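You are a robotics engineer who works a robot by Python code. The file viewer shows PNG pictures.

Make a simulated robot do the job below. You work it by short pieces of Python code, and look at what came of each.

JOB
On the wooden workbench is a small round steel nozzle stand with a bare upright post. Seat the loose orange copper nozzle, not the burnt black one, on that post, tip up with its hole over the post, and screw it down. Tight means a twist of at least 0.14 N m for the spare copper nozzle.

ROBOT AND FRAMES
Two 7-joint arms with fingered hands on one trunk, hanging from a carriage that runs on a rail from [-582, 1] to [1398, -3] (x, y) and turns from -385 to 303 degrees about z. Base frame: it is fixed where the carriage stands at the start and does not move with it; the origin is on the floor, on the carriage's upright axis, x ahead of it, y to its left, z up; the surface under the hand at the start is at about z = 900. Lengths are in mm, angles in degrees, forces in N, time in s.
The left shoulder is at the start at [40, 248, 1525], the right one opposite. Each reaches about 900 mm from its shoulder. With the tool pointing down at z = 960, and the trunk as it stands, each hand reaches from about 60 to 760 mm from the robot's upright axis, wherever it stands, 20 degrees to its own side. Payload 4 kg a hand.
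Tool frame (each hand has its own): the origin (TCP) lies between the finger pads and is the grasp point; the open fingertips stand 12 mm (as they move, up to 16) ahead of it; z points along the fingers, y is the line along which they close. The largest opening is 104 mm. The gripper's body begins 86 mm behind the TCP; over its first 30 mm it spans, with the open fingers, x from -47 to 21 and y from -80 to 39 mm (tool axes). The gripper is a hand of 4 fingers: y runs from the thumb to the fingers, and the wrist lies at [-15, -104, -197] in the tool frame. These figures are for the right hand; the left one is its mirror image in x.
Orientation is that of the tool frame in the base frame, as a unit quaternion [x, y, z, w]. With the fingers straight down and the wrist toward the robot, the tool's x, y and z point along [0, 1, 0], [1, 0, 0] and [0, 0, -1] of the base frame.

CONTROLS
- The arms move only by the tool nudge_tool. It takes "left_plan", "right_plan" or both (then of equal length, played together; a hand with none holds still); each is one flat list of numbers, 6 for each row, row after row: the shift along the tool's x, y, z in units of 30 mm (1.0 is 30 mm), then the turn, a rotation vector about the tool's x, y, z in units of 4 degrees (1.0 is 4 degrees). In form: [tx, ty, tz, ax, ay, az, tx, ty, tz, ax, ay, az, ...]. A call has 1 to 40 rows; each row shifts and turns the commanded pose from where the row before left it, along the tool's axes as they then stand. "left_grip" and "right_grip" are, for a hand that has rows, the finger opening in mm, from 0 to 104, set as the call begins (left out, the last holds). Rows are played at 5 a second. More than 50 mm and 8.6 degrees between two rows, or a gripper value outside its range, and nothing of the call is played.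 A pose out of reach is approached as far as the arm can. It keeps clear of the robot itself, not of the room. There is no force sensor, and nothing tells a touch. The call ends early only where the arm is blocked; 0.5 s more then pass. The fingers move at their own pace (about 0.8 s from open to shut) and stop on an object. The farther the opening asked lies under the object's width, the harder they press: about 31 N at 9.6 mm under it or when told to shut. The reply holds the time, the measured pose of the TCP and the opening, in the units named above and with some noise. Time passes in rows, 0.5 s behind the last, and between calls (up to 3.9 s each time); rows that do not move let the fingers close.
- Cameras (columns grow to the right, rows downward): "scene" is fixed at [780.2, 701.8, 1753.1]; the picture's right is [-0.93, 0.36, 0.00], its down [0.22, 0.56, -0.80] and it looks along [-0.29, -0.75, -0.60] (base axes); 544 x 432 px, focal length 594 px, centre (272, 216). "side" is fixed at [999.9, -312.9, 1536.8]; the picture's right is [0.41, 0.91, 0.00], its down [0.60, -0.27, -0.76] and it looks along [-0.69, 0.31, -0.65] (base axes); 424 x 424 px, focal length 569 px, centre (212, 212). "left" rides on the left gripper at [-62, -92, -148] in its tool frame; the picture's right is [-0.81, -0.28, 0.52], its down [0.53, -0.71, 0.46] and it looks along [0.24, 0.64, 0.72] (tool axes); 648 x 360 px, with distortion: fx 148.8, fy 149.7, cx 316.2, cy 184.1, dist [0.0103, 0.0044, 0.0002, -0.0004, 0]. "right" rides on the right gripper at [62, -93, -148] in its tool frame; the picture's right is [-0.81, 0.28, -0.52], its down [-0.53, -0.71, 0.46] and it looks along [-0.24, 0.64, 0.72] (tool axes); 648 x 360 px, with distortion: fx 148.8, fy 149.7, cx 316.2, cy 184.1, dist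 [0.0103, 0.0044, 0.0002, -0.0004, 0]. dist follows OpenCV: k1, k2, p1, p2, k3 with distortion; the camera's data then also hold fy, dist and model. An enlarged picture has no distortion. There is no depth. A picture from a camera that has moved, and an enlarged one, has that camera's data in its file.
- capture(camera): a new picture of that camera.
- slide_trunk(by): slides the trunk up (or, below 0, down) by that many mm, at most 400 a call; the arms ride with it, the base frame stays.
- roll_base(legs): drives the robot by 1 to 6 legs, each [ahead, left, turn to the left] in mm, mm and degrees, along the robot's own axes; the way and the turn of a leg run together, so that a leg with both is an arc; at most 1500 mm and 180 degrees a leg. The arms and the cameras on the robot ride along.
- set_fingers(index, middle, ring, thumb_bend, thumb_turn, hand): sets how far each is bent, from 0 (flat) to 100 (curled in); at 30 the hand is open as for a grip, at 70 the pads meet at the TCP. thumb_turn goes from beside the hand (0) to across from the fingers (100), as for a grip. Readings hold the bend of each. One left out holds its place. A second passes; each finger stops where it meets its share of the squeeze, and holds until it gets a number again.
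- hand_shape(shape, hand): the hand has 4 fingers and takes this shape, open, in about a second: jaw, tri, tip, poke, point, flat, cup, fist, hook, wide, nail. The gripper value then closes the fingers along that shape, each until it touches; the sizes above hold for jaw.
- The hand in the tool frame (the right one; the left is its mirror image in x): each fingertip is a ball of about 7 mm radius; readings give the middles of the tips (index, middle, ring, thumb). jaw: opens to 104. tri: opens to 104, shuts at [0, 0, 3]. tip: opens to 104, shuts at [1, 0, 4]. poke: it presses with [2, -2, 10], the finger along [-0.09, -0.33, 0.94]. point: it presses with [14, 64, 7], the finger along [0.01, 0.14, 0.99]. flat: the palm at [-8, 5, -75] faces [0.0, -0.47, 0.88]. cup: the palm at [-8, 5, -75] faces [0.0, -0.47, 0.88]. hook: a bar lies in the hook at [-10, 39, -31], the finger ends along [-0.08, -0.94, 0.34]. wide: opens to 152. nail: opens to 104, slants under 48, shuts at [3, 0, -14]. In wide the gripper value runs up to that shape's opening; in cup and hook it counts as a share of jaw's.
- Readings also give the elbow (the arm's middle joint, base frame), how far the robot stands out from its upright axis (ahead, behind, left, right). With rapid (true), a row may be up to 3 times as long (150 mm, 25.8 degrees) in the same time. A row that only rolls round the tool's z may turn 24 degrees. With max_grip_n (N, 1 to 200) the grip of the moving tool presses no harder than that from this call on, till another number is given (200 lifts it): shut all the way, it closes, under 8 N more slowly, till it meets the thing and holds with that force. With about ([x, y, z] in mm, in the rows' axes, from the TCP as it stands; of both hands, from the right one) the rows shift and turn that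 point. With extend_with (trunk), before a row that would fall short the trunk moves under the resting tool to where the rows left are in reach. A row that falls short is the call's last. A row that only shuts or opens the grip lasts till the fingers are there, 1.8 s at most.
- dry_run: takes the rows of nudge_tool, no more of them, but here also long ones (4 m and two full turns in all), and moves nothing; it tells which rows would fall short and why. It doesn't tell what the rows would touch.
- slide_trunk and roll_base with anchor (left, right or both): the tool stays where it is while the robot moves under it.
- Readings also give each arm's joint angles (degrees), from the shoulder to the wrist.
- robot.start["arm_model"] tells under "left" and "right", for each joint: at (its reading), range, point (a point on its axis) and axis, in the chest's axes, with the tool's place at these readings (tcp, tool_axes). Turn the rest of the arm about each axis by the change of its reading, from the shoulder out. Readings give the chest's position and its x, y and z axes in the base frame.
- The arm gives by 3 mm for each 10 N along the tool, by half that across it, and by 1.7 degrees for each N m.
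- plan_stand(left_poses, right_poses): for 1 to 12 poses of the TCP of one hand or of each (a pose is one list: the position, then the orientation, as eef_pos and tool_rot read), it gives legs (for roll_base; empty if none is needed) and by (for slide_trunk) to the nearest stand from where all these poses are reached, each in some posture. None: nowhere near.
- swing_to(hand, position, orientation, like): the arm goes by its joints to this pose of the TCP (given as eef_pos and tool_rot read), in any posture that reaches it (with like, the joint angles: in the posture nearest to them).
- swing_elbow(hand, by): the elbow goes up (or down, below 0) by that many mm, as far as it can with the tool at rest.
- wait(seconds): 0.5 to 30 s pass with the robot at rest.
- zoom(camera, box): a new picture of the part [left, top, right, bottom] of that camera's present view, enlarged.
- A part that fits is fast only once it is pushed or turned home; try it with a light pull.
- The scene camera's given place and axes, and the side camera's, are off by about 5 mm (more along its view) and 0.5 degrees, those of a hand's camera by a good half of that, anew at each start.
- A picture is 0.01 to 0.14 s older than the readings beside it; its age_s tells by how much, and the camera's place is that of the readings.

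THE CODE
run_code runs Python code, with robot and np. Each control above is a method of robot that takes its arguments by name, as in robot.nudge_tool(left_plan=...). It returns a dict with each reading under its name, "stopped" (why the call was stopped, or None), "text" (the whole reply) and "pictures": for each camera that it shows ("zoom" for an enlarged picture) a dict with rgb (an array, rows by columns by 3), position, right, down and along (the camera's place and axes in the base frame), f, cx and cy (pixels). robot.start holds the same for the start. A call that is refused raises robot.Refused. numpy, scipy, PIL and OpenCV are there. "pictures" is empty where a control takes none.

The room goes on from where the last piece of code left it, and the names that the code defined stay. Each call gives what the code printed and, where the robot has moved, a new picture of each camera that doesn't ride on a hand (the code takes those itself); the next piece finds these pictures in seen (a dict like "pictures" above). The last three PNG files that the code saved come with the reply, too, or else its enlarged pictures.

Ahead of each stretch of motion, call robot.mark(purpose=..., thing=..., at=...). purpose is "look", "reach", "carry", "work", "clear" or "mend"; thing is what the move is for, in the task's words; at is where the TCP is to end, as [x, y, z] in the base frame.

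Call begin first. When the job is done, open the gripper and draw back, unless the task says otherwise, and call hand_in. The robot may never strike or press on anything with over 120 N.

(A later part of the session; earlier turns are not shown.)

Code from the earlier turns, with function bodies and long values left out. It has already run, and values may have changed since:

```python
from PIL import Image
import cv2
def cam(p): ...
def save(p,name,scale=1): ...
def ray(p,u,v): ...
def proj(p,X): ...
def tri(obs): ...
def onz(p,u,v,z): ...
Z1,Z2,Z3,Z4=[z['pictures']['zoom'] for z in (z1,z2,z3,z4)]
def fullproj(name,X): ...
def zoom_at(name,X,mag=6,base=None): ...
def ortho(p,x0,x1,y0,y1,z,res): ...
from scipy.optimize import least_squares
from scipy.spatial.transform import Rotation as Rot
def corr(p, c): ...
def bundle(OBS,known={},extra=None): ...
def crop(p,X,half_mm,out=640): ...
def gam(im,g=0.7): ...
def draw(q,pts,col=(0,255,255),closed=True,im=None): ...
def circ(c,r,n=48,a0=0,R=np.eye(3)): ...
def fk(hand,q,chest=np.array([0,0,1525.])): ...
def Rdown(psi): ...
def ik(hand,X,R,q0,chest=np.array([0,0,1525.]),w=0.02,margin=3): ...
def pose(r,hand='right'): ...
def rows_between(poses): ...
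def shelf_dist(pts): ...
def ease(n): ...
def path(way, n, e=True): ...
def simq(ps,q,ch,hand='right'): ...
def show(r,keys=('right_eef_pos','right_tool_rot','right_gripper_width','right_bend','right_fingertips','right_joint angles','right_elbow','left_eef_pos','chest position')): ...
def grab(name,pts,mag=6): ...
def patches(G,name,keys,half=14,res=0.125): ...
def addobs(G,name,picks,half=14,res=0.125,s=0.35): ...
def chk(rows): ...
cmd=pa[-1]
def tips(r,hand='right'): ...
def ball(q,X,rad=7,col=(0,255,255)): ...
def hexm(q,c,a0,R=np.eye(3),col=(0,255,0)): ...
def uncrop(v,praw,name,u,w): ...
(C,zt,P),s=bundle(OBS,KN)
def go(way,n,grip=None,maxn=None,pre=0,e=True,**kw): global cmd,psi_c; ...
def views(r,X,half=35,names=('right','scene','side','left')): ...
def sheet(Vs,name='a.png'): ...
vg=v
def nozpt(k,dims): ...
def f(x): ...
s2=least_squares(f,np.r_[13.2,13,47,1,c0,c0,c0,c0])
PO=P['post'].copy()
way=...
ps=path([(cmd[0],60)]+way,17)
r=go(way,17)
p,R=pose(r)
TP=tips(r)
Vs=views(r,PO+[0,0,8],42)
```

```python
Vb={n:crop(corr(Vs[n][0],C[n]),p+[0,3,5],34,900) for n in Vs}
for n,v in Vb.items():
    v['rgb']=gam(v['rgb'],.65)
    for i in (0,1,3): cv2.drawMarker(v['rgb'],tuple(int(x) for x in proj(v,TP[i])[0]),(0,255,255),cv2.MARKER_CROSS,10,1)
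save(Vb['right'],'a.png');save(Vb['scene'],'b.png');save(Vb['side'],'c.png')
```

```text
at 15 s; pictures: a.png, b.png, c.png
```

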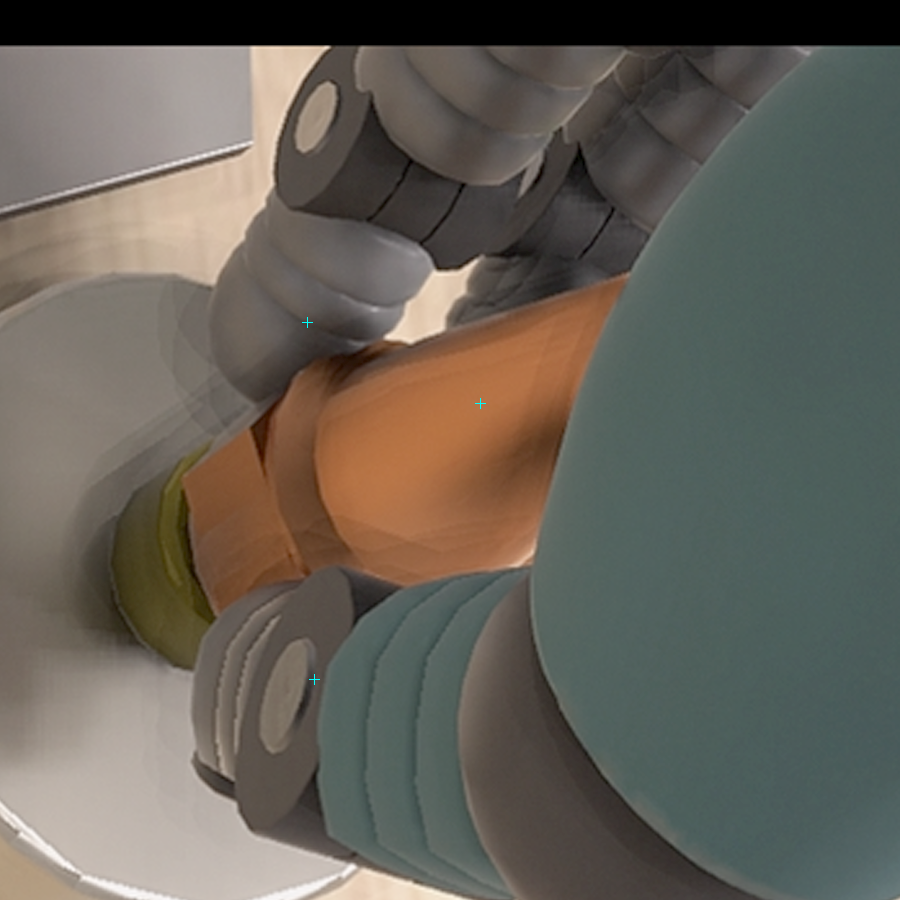

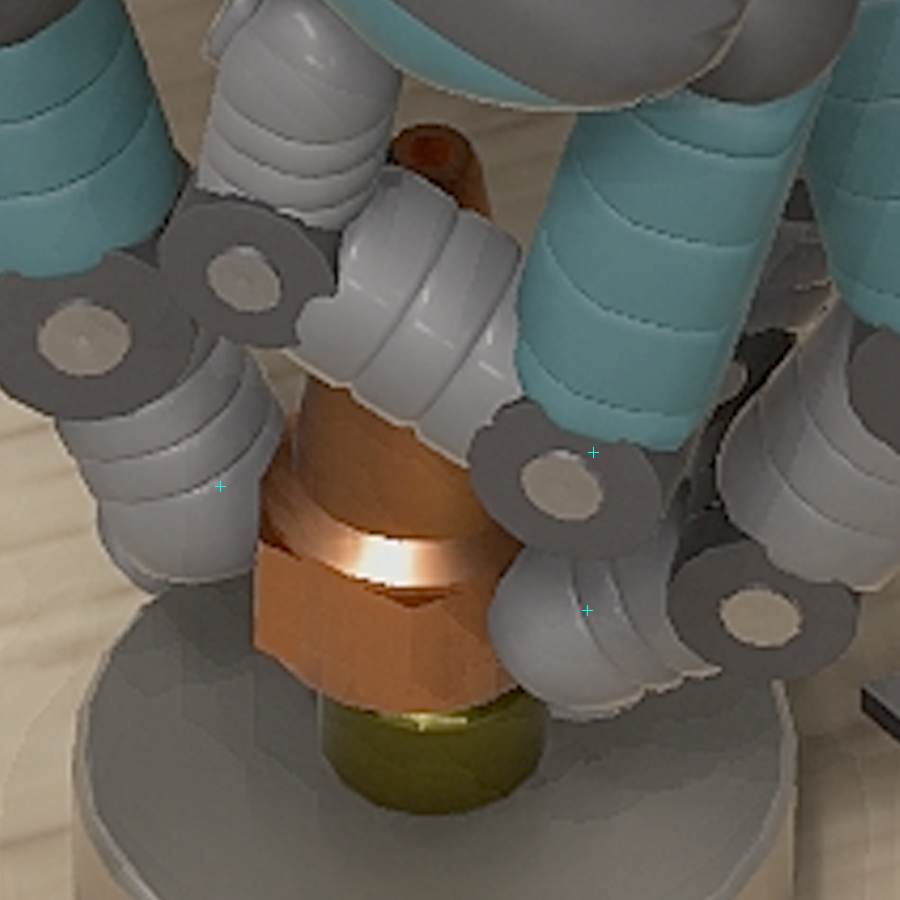

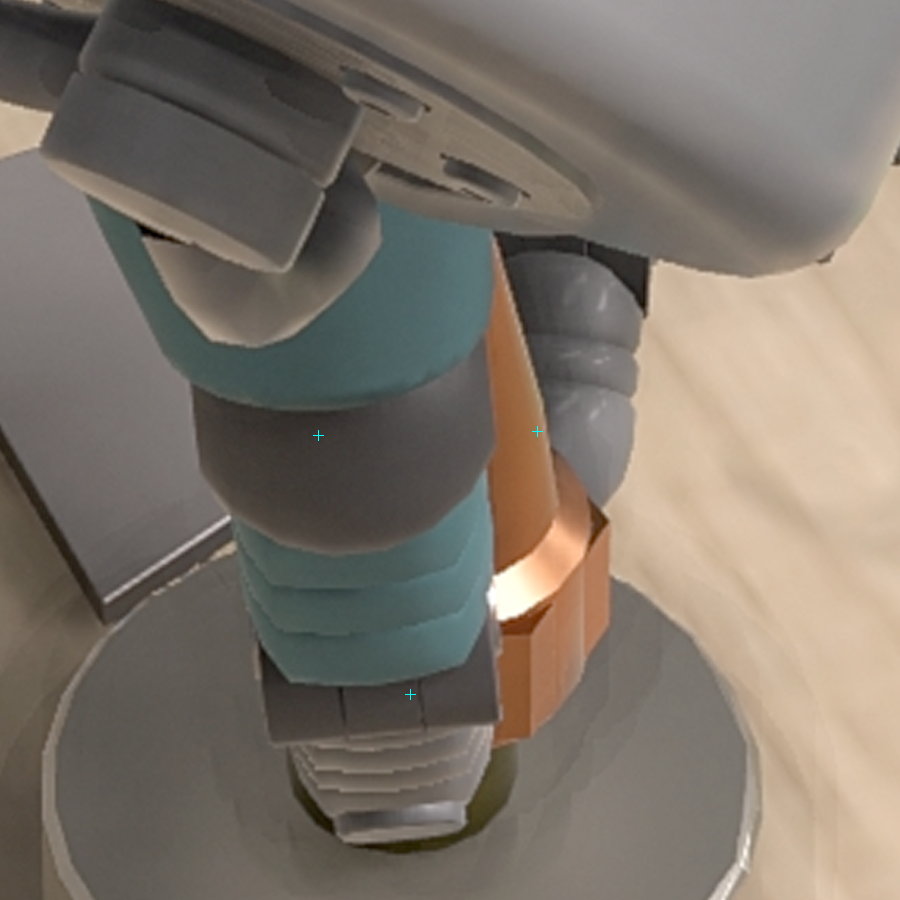

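```python
DIM=[13.45,11.1,0,45.6]
def fitnoz(sets,c0,yaw0,tilt_sd=3):
    def f(x):
        Rn=Rot.from_rotvec(np.radians([x[3],x[4],0]))*Rot.from_euler('z',x[5],degrees=True);r=[]
        for v,pk in sets:
            for k,uv in pk.items():
                X=x[:3]+Rn.apply(nozpt(k,DIM))
                r+=list((proj(v,X)[0]-uv)*((X-v['position'])@v['along'])/v['f']/.25)
        return r+[x[3]/tilt_sd,x[4]/tilt_sd]
    s=least_squares(f,np.r_[c0,0,0,yaw0]);return s
def drawnoz(v,x,col=(0,255,0)):
    Rn=(Rot.from_rotvec(np.radians([x[3],x[4],0]))*Rot.from_euler('z',x[5],degrees=True)).as_matrix()
    draw(v,circ(x[:3],DIM[0],6,0,Rn),col);draw(v,circ(x[:3]+Rn[:,2]*DIM[1],DIM[0],6,0,Rn),col);draw(v,circ(x[:3]+Rn[:,2]*DIM[3],3.2,24,0,Rn),col)
def drawstand(v,c,col=(0,255,255)):
    c=np.array(c,float)
    draw(v,circ(c+[0,0,-11],27.3),col);draw(v,circ(c+[0,0,-11],8.9),col);draw(v,circ(c+[0,0,-29],28),col);draw(v,circ(c+[0,0,-1],8.9),col)
sets=[(Vb['right'],{('t',240):(250,430),('b',240):(183,479)}),
(Vb['scene'],{('t',60):(408,605),('t',0):(258,541),('b',0):(255,645),'tip':(431,151)}),
(Vb['side'],{('t',60):(609,521),('b',60):(609,627),('t',0):(531,631),('b',0):(531,737)})]
sn=fitnoz(sets,p-[0,0,10],0);print(sn.x,sn.fun)
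sn2=fitnoz(sets[1:],p-[0,0,10],0);print(sn2.x,sn2.fun)
print('in tool',R.T@(sn2.x[:3]-p),'to post',PO-sn2.x[:3])
Vo={n:(Vs[n][0],crop(corr(Vs[n][0],C[n]),PO+[0,0,2],42)) for n in Vs}
for n,(z,v) in Vo.items():
    v['rgb']=gam(v['rgb'],.7);drawnoz(v,sn2.x);drawstand(v,PO)
sheet(Vo)
```

```text
[494.6  -76.71 936.05  -1.07  -1.93   7.45] [-0.9  -0.46 -1.82 -0.14 -0.54  1.89 -0.6  -0.33 -0.92 -0.04 -0.31  0.17  1.36 -0.75  0.48 -1.41  0.01 -0.29 -0.66 -0.87 -0.36 -0.64]
[494.65 -76.96 935.76  -0.78  -2.32   8.39] [ 0.04  1.67 -0.47 -0.04 -1.    0.46  0.03 -0.41  0.17 -0.56 -0.38 -1.1  -0.38  0.18 -0.73 -0.28 -0.26 -0.77]
in tool [-1.65 -1.96 11.25] to post [-2.52 -1.34 -7.05]
at 15 s; pictures: a.png
```

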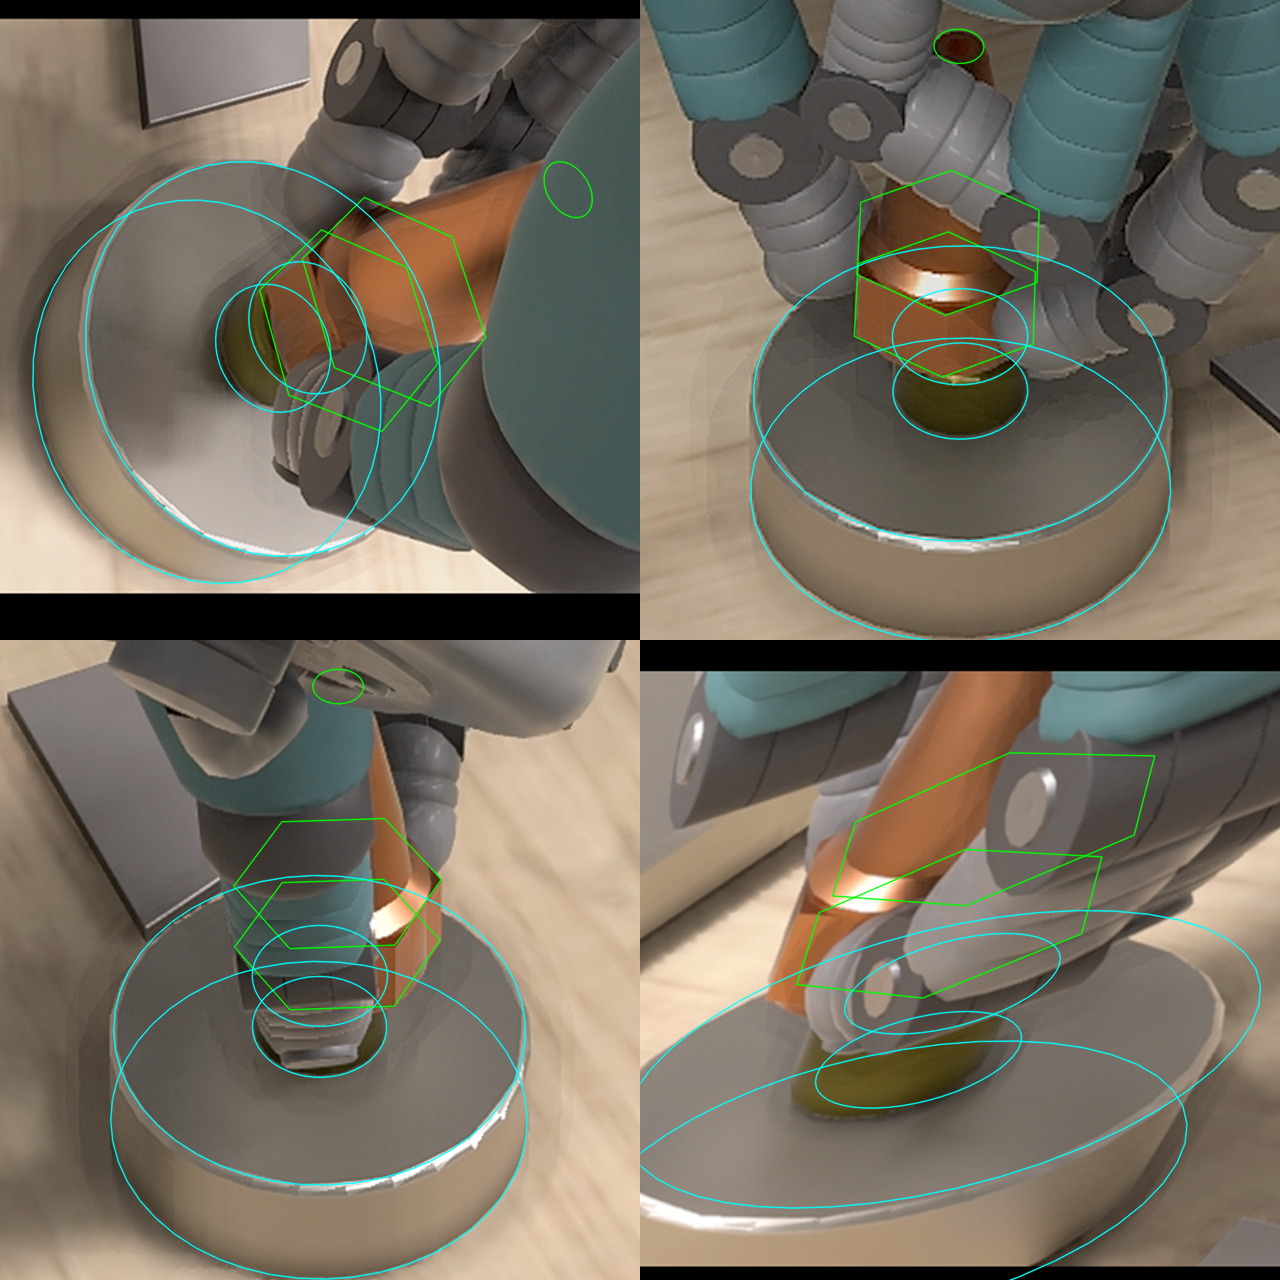

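```python
def axis_dist(v,uv,c,a):
    o,d=ray(v,*uv);n=np.cross(d,a);n/=np.linalg.norm(n)
    t=np.linalg.lstsq(np.c_[a,-d],o-c,rcond=None)[0]
    return t[0],(o-c)@n
cg=s2.x[4:7]
prof=[]
for uv in ((450,335),(520,314),(600,291),(680,268),(740,252),(560,676),(620,620),(680,561),(735,497)):
    h,d=axis_dist(vg,uv,cg,np.array([0,0,1.]));prof.append((h,d));print(uv,round(h,1),round(d,2))
def npose(x):
    Rn=(Rot.from_rotvec(np.radians([x[3],x[4],0]))*Rot.from_euler('z',x[5],degrees=True)).as_matrix();return x[:3],Rn
c,Rn=npose(sn2.x)
SIL={'right':((430,337),(500,314),(560,294),(625,273)),'side':((496,240),(515,310),(535,380),(550,440)),'scene':((308,385),(300,420),(488,200),(480,165))}
for n,L in SIL.items():
    for uv in L:
        h,d=axis_dist(Vb[n],uv,c,Rn[:,2]);h2,d2=axis_dist(Vb[n],uv,sn.x[:3],npose(sn.x)[1][:,2]);print(n,uv,round(h,1),round(d,2),'|',round(h2,1),round(d2,2))
```

```text
(450, 335) 23.5 -8.45
(520, 314) 28.9 -7.33
(600, 291) 34.8 -6.07
(680, 268) 40.5 -4.88
(740, 252) 44.5 -3.97
(560, 676) 17.1 9.4
(620, 620) 23.5 8.31
(680, 561) 29.7 7.15
(735, 497) 35.5 5.73
right (430, 337) 25.3 -8.21 | 24.5 -8.51
right (500, 314) 32.6 -6.69 | 31.9 -7.04
right (560, 294) 38.6 -5.47 | 37.9 -5.87
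right (625, 273) 44.7 -4.19 | 44.1 -4.64
side (496, 240) 40.6 4.66 | 40.4 4.17
side (515, 310) 33.5 6.12 | 33.3 5.67
side (535, 380) 26.4 7.66 | 26.1 7.27
side (550, 440) 20.2 8.84 | 20.0 8.49
scene (308, 385) 21.0 -8.33 | 21.2 -8.35
scene (300, 420) 17.4 -8.8 | 17.5 -8.85
scene (488, 200) 40.8 4.44 | 41.0 4.49
scene (480, 165) 44.3 3.7 | 44.5 3.77
at 15 s; pictures: none, as the robot has not moved
```

```python
def play(ps,grip=None,maxn=None,pre=0,post=0):
    global cmd
    rows=[0.0]*(6*pre)+rows_between([cmd]+ps)+[0.0]*(6*post)
    a={}
    if grip is not None:a['right_grip']=grip
    if maxn is not None:a['max_grip_n']=maxn
    r=robot.nudge_tool(right_plan=rows,**a)
    cmd=ps[-1];show(r)
    pm,Rm=pose(r)
    print('  cmd',cmd[0],'meas-cmd',pm-cmd[0],'rot err',np.degrees(Rot.from_matrix(Rm@cmd[1].T).as_rotvec()))
    return r
def moved(ps,about,rv,dt):
    Q=Rot.from_rotvec(np.radians(rv)).as_matrix()
    return (about+Q@(ps[0]-about)+np.array(dt,float),Q@ps[1])
c=sn2.x[:3].copy()
robot.mark(purpose='carry',thing='orange copper nozzle',at=[float(PO[0]),float(PO[1]),942])
r=play([moved(cmd,c,np.array([0.7,2.3,0])*t,np.array([-2.5,-1.35,-4.5])*t) for t in (0.6,1)])
p,R=pose(r)
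Vs=views(r,PO+[0,0,8],42,('right','scene','side'))
Vb={n:crop(corr(Vs[n][0],C[n]),PO+[0,0,16],34,900) for n in Vs}
for n,v in Vb.items(): v['rgb']=gam(v['rgb'],.65)
save(Vb['right'],'a.png');save(Vb['scene'],'b.png');save(Vb['side'],'c.png')
```

```text
t 15.8 stopped None
  right_eef_pos [492.1, -77.9, 943.7]
  right_tool_rot [-0.5, 0.866, 0.015, -0.013]
  right_gripper_width 14.0
  right_bend [68.0, 66.0, 100.0, 63.0, 100.0]
  right_fingertips [[8.4, 10.7, 4.2], [-8.9, 12.8, 3.1], [-25.1, -3.7, -64.6], [0.2, -17.4, 3.3]]
  right_joint angles [48.2, 13.2, -51.5, 60.8, 78.7, -105.8, -111.3]
  right_elbow [292.5, -298.8, 1165.8]
  left_eef_pos [419.1, 230.4, 985.1]
  chest position [0.0, 0.1, 1363.8]
  psi 149.99 z axis [-0.0375, 0.013, -0.9992]
  cmd [490.62 -79.79 943.55] meas-cmd [1.48 1.89 0.15] rot err [ 0.04 -0.15 -0.  ]
at 16 s; pictures: scene, side, a.png, b.png, c.png
```

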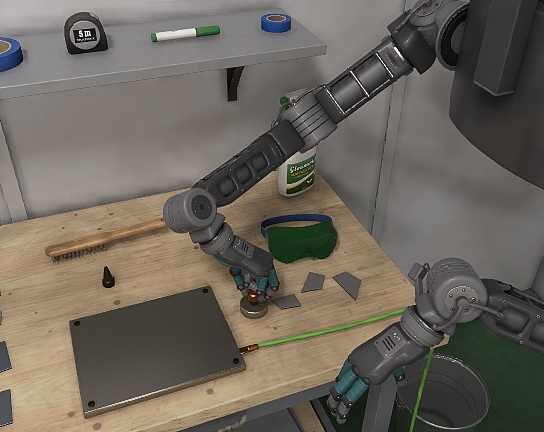

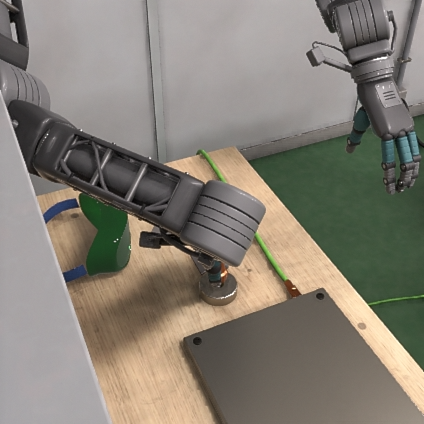

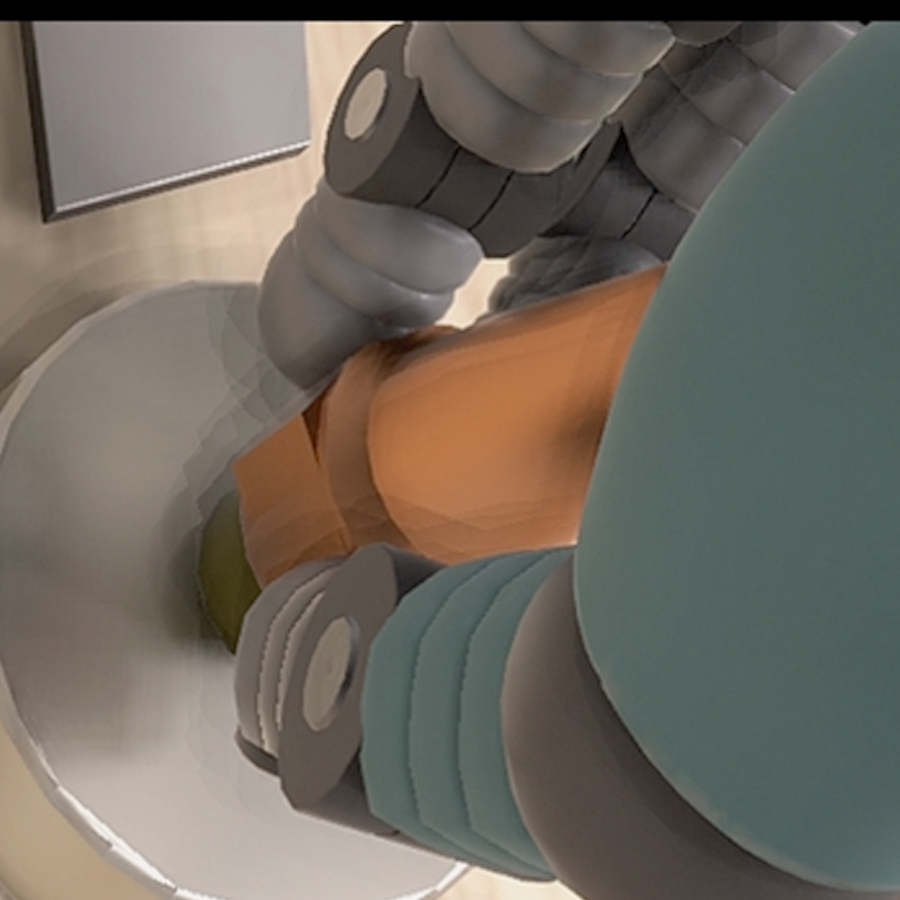

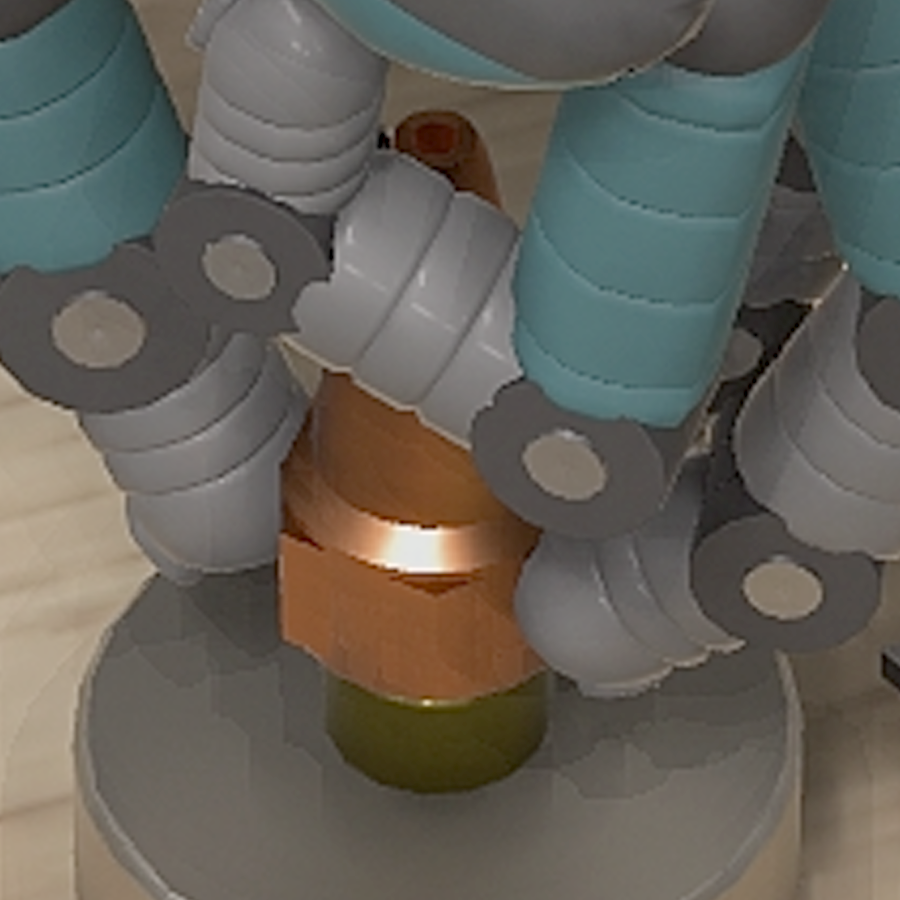

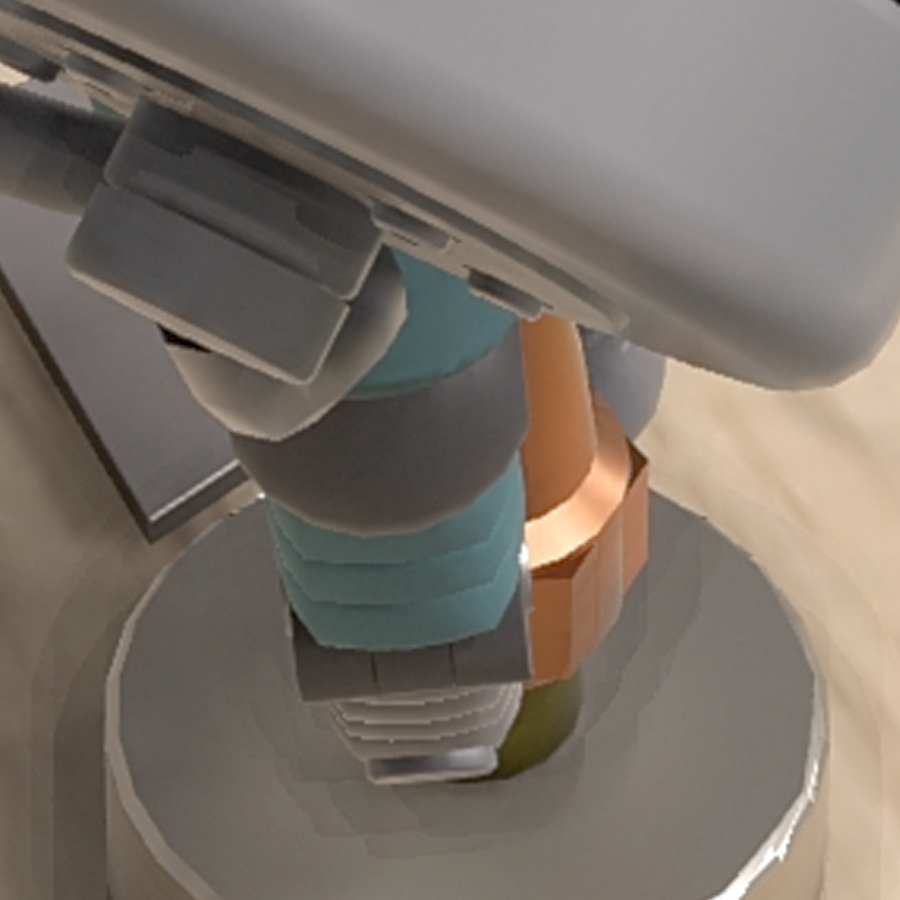

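```python
sets=[(Vb['scene'],{('t',60):(436,594),('t',0):(280,532),('b',0):(282,637),'tip':(435,138)}),
(Vb['side'],{('t',60):(648,460),('b',60):(647,566),('t',0):(571,577),('b',0):(570,677)})]
sn2=fitnoz(sets,p-[0,0,10],8);print(sn2.x,sn2.fun)
print('in tool',R.T@(sn2.x[:3]-p),'to post',PO-sn2.x[:3])
# where the post's foot shows in each fixed camera, against the model
for n,L in (('scene',((327,715),(550,715),(438,794))),('side',((581,690),))):
    for uv in L:
        print(n,uv,axis_dist(Vb[n],uv,PO,np.array([0,0,1.])),onz(Vb[n],*uv,PO[2]-11)-PO)
for n,L in (('scene',((76,760),(801,760))),('side',((105,745),(829,740)))):
    for uv in L: print('rim',n,uv,axis_dist(Vb[n],uv,PO,np.array([0,0,1.])))
```

```text
[493.72 -77.38 932.87  -0.51  -0.2    9.31] [-0.87  1.25 -0.26  0.39 -0.7   0.44  0.41 -0.41  0.06 -0.09 -0.66 -1.79 -0.09 -0.03 -0.62  0.13 -0.17 -0.07]
in tool [-1.34 -1.57 10.77] to post [-1.59 -0.91 -4.16]
scene (327, 715) (np.float64(-11.81937736748968), np.float64(-9.516312549877673)) [  9.26  -2.36 -11.  ]
scene (550, 715) (np.float64(-12.07561081997856), np.float64(7.568887106066339)) [ -6.72   3.64 -11.  ]
scene (438, 794) (np.float64(-20.554869037931404), np.float64(-1.047422124637792)) [  4.18   8.53 -11.  ]
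side (581, 690) (np.float64(-10.690613476957273), np.float64(10.233739337784856)) [  4.19   9.34 -11.  ]
rim scene (76, 760) (np.float64(-15.52109046408166), np.float64(-28.796272103918295))
rim scene (801, 760) (np.float64(-16.36411646660376), np.float64(26.85972064906838))
rim side (105, 745) (np.float64(-16.262440935097352), np.float64(-26.602207289261123))
rim side (829, 740) (np.float64(-14.682631553467088), np.float64(29.484900521810157))
at 16 s; pictures: none, as the robot has not moved
```

```python
Z1b=robot.zoom(camera='scene', box=[225,275,295,330])['pictures']['zoom']
Z3b=robot.zoom(camera='side', box=[185,255,250,320])['pictures']['zoom']
def ana(a,b):
    ga=cv2.cvtColor(a,cv2.COLOR_RGB2GRAY).astype(float);gb=cv2.cvtColor(b,cv2.COLOR_RGB2GRAY).astype(float)
    return np.clip(np.dstack([ga,gb,gb])*1.3,0,255).astype(np.uint8)
Image.fromarray(ana(Z1['rgb'],Z1b['rgb'])).resize((1088,864),Image.LANCZOS).save('a.png')
Image.fromarray(ana(Z3['rgb'],Z3b['rgb'])).resize((848,848),Image.LANCZOS).save('b.png')
print(cam(Vs['scene'][0]),cam(Vs['side'][0]))
```

```text
{'position': array([ 780.2,  701.8, 1753.1]), 'right': array([-0.93,  0.36,  0.  ]), 'down': array([ 0.22,  0.56, -0.8 ]), 'along': array([-0.29, -0.75, -0.6 ]), 'f': 3560.7, 'cx': 376.4, 'cy': -258.0, 'age_s': 0.112} {'position': array([ 999.9, -312.9, 1536.8]), 'right': array([0.41, 0.91, 0.  ]), 'down': array([ 0.6 , -0.27, -0.76]), 'along': array([-0.69,  0.31, -0.65]), 'f': 3414.9, 'cx': 179.6, 'cy': -161.0, 'age_s': 0.084}
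at 16 s; pictures: a.png, b.png
```

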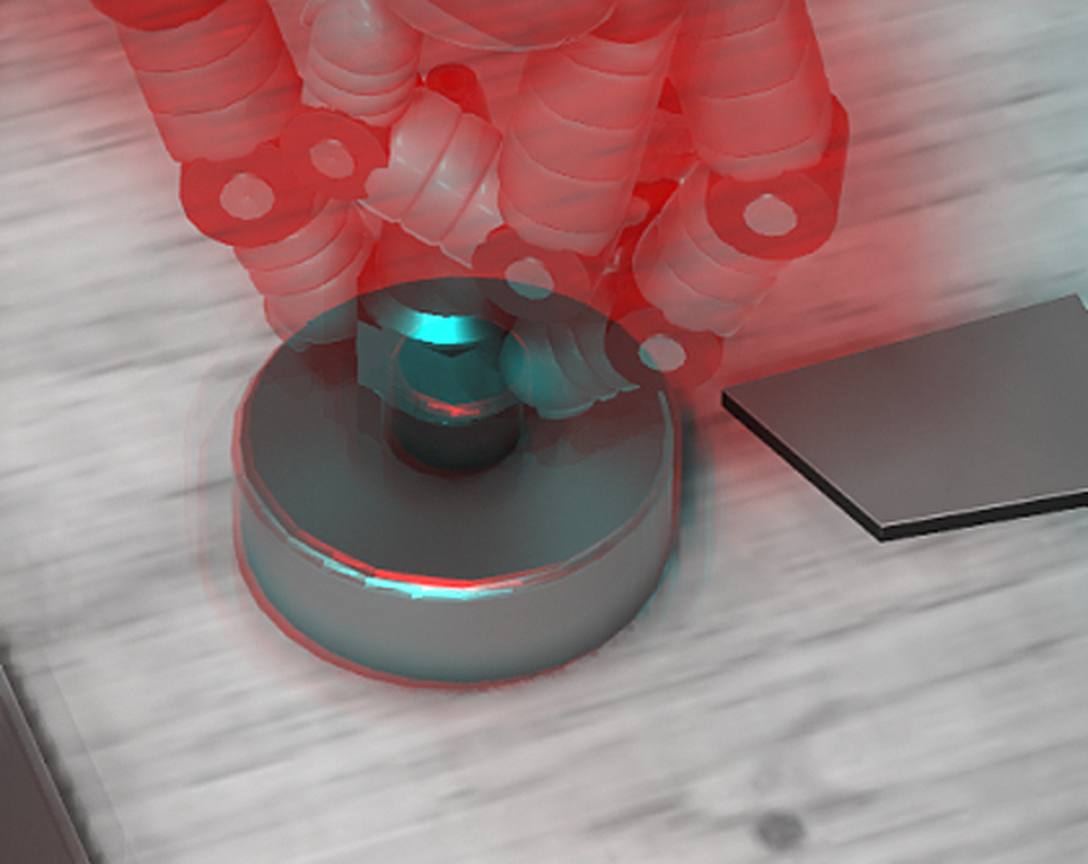

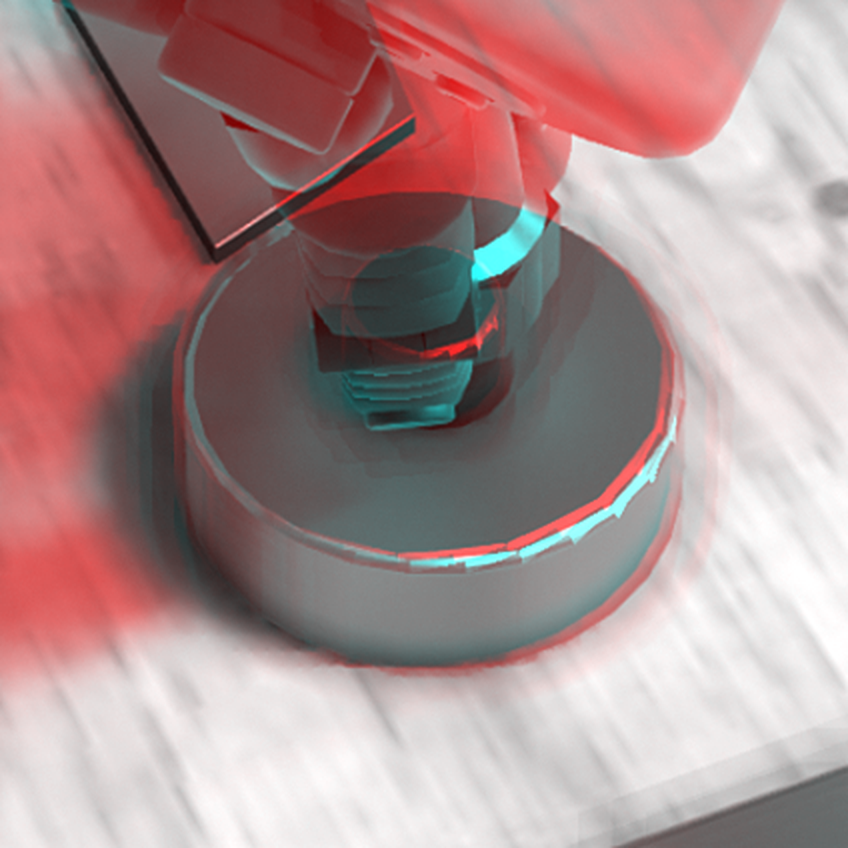

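```python
PO=np.array([493.6,-77.4,928.7])
robot.mark(purpose='carry',thing='orange copper nozzle',at=[492,-78,938])
r=play([moved(cmd,PO,[0,0,0],np.array([0.3,0.3,-5.5])*t) for t in (0.4,0.75,1)])
p,R=pose(r)
def look3(r,X=None,half=34,names=('right','scene','side')):
    global Vs,Vb
    X=PO+[0,0,10] if X is None else X
    Vs=views(r,X,42,names)
    Vb={n:crop(corr(Vs[n][0],C[n]),X,half,900) for n in Vs}
    for (n,v),f in zip(Vb.items(),('a.png','b.png','c.png')):
        v['rgb']=gam(v['rgb'],.65);save(v,f)
look3(r)
```

```text
t 16.7 stopped None
  right_eef_pos [491.5, -78.9, 942.6]
  right_tool_rot [-0.5, 0.866, 0.014, -0.011]
  right_gripper_width 13.9
  right_bend [69.0, 67.0, 100.0, 63.0, 100.0]
  right_fingertips [[7.9, 9.5, 3.8], [-8.9, 12.8, 3.1], [-25.1, -3.7, -64.6], [0.2, -17.4, 3.3]]
  right_joint angles [48.0, 13.2, -51.5, 60.9, 78.5, -105.6, -111.3]
  right_elbow [290.8, -299.2, 1163.9]
  left_eef_pos [419.8, 230.6, 986.2]
  chest position [-0.1, 0.3, 1364.0]
  psi 150.0 z axis [-0.033, 0.0132, -0.9994]
  cmd [490.92 -79.49 938.05] meas-cmd [0.58 0.59 4.55] rot err [ 0.06 -0.41 -0.  ]
at 17 s; pictures: scene, side, a.png, b.png, c.png
```

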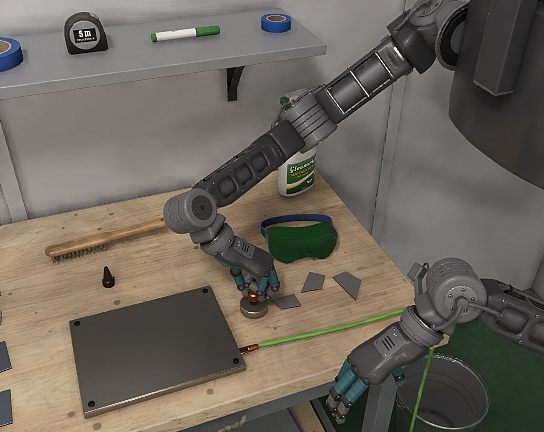

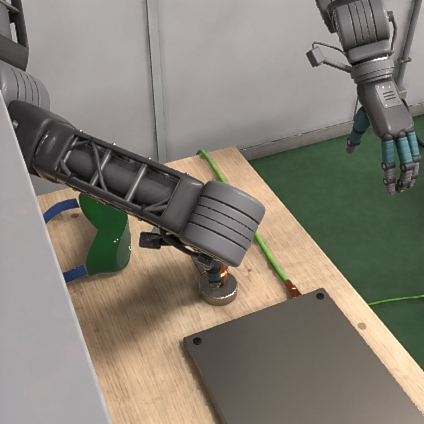

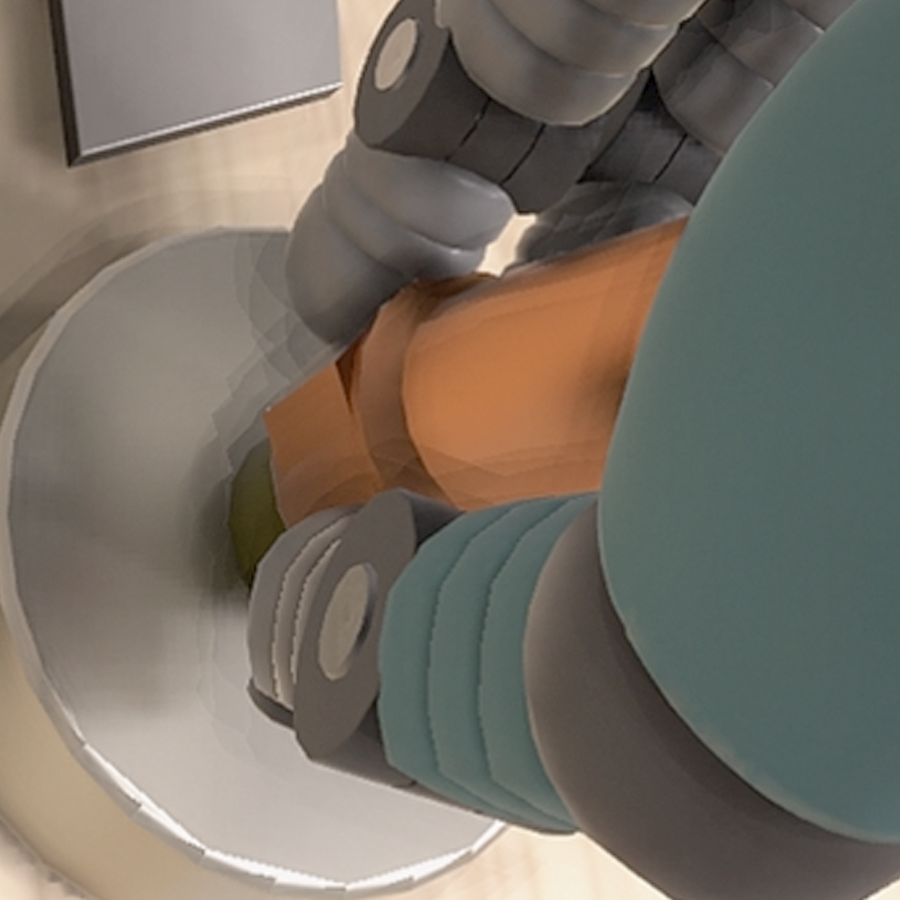

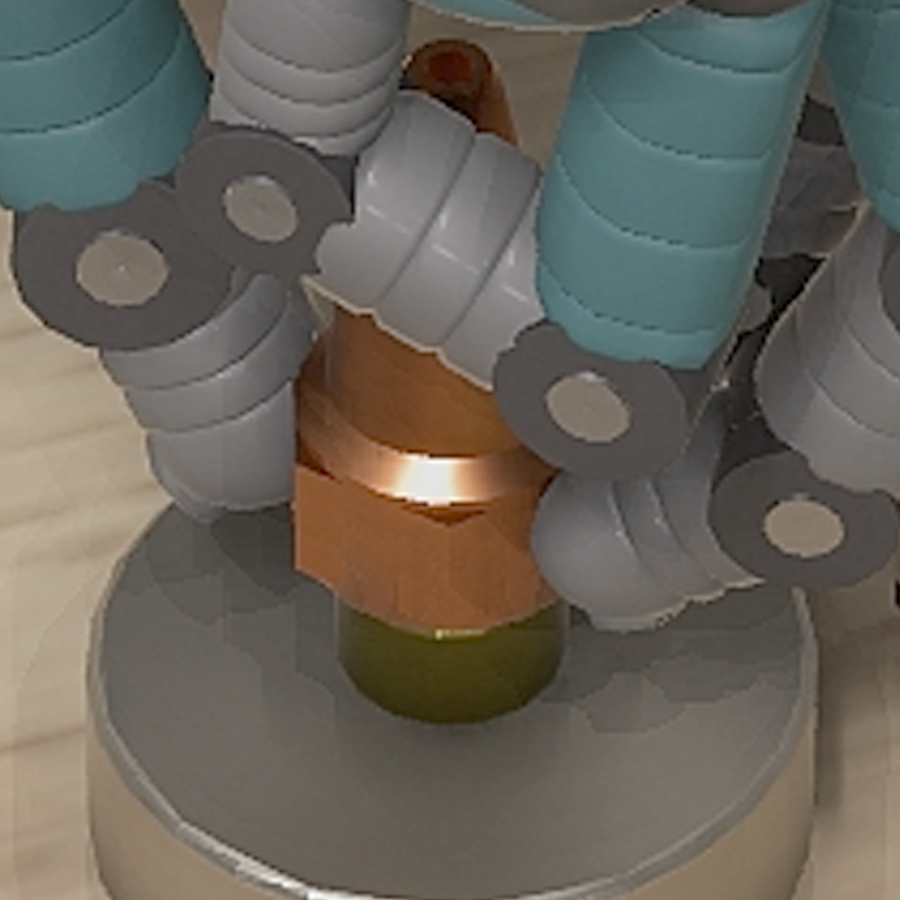

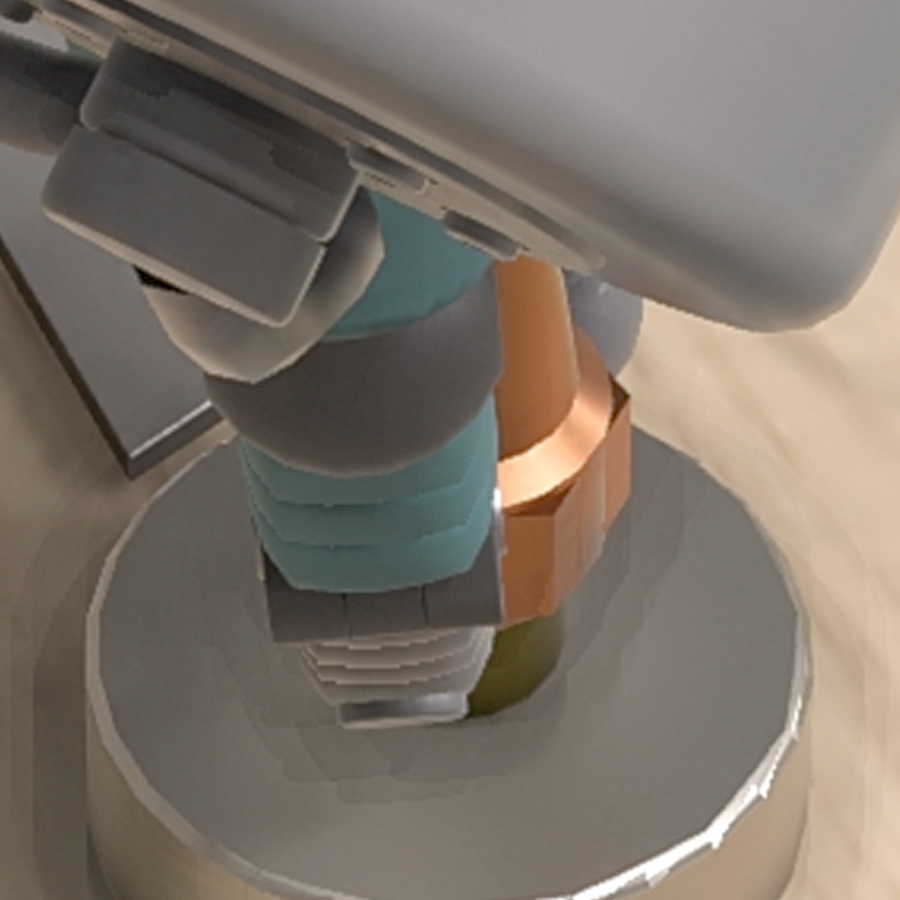

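```python
sb=robot.capture(camera='scene')['pictures']['scene']
pl_,Rl_=pose(r,'left')
za=zoom_at('scene',p+R@np.array([0,-30,-85.]),3.0,corr(sb,C['scene']));va=crop(corr(za,C['scene']),p+R@np.array([0,-30,-85.]),135,1000);va['rgb']=gam(va['rgb']);save(va,'a.png')
zb=zoom_at('scene',pl_+Rl_@np.array([0,-30,-85.]),2.2,corr(sb,C['scene']));vb=crop(corr(zb,C['scene']),pl_+Rl_@np.array([0,-30,-85.]),135,1000);vb['rgb']=gam(vb['rgb']);save(vb,'b.png')
zc=robot.zoom(camera='side',box=[270,0,424,200])['pictures']['zoom'];vc=crop(corr(zc,C['side']),pl_+Rl_@np.array([0,-30,-85.]),135,1000);vc['rgb']=gam(vc['rgb']);save(vc,'c.png')
print(r['text'])
```

```text
time: 16.7
left_eef_pos: [419.8, 230.6, 986.2]
left_tool_rot: [0.707, 0.707, -0.001, 0.0]
left_gripper_width: 103.8
left_shape: jaw
left_bend: [30.0, 30.0, 30.0, 30.0, 97.0]
left_fingertips: [[-6.2, 58.1, 3.1], [11.3, 58.8, 4.7], [28.0, 60.0, 0.0], [0.7, -59.4, 2.0]]
left_joint angles: [-9.6, 33.6, -14.2, 132.4, 11.2, -78.3, 32.3]
left_elbow: [25.1, 423.1, 1091.5]
right_eef_pos: [491.5, -78.9, 942.6]
right_tool_rot: [-0.5, 0.866, 0.014, -0.011]
right_gripper_width: 13.9
right_shape: tri
right_bend: [69.0, 67.0, 100.0, 63.0, 100.0]
right_fingertips: [[7.9, 9.5, 3.8], [-8.9, 12.8, 3.1], [-25.1, -3.7, -64.6], [0.2, -17.4, 3.3]]
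right_joint angles: [48.0, 13.2, -51.5, 60.9, 78.5, -105.6, -111.3]
right_elbow: [290.8, -299.2, 1163.9]
right joints allow a turn about the tool's z of: [210.0, -70.0]
trunk travel left (down, up): [-487.0, 276.0]
robot x, y, heading: [-2.5, 1.5, -0.1]
stands out: [660.0, 94.0, 497.0, 382.0]
chest position: [-0.1, 0.3, 1364.0]
chest axes: [[1.0, -0.0001, 0.0007], [0.0001, 1.0, -0.0004], [-0.0007, 0.0004, 1.0]]
at 17 s; pictures: a.png, b.png, c.png
```

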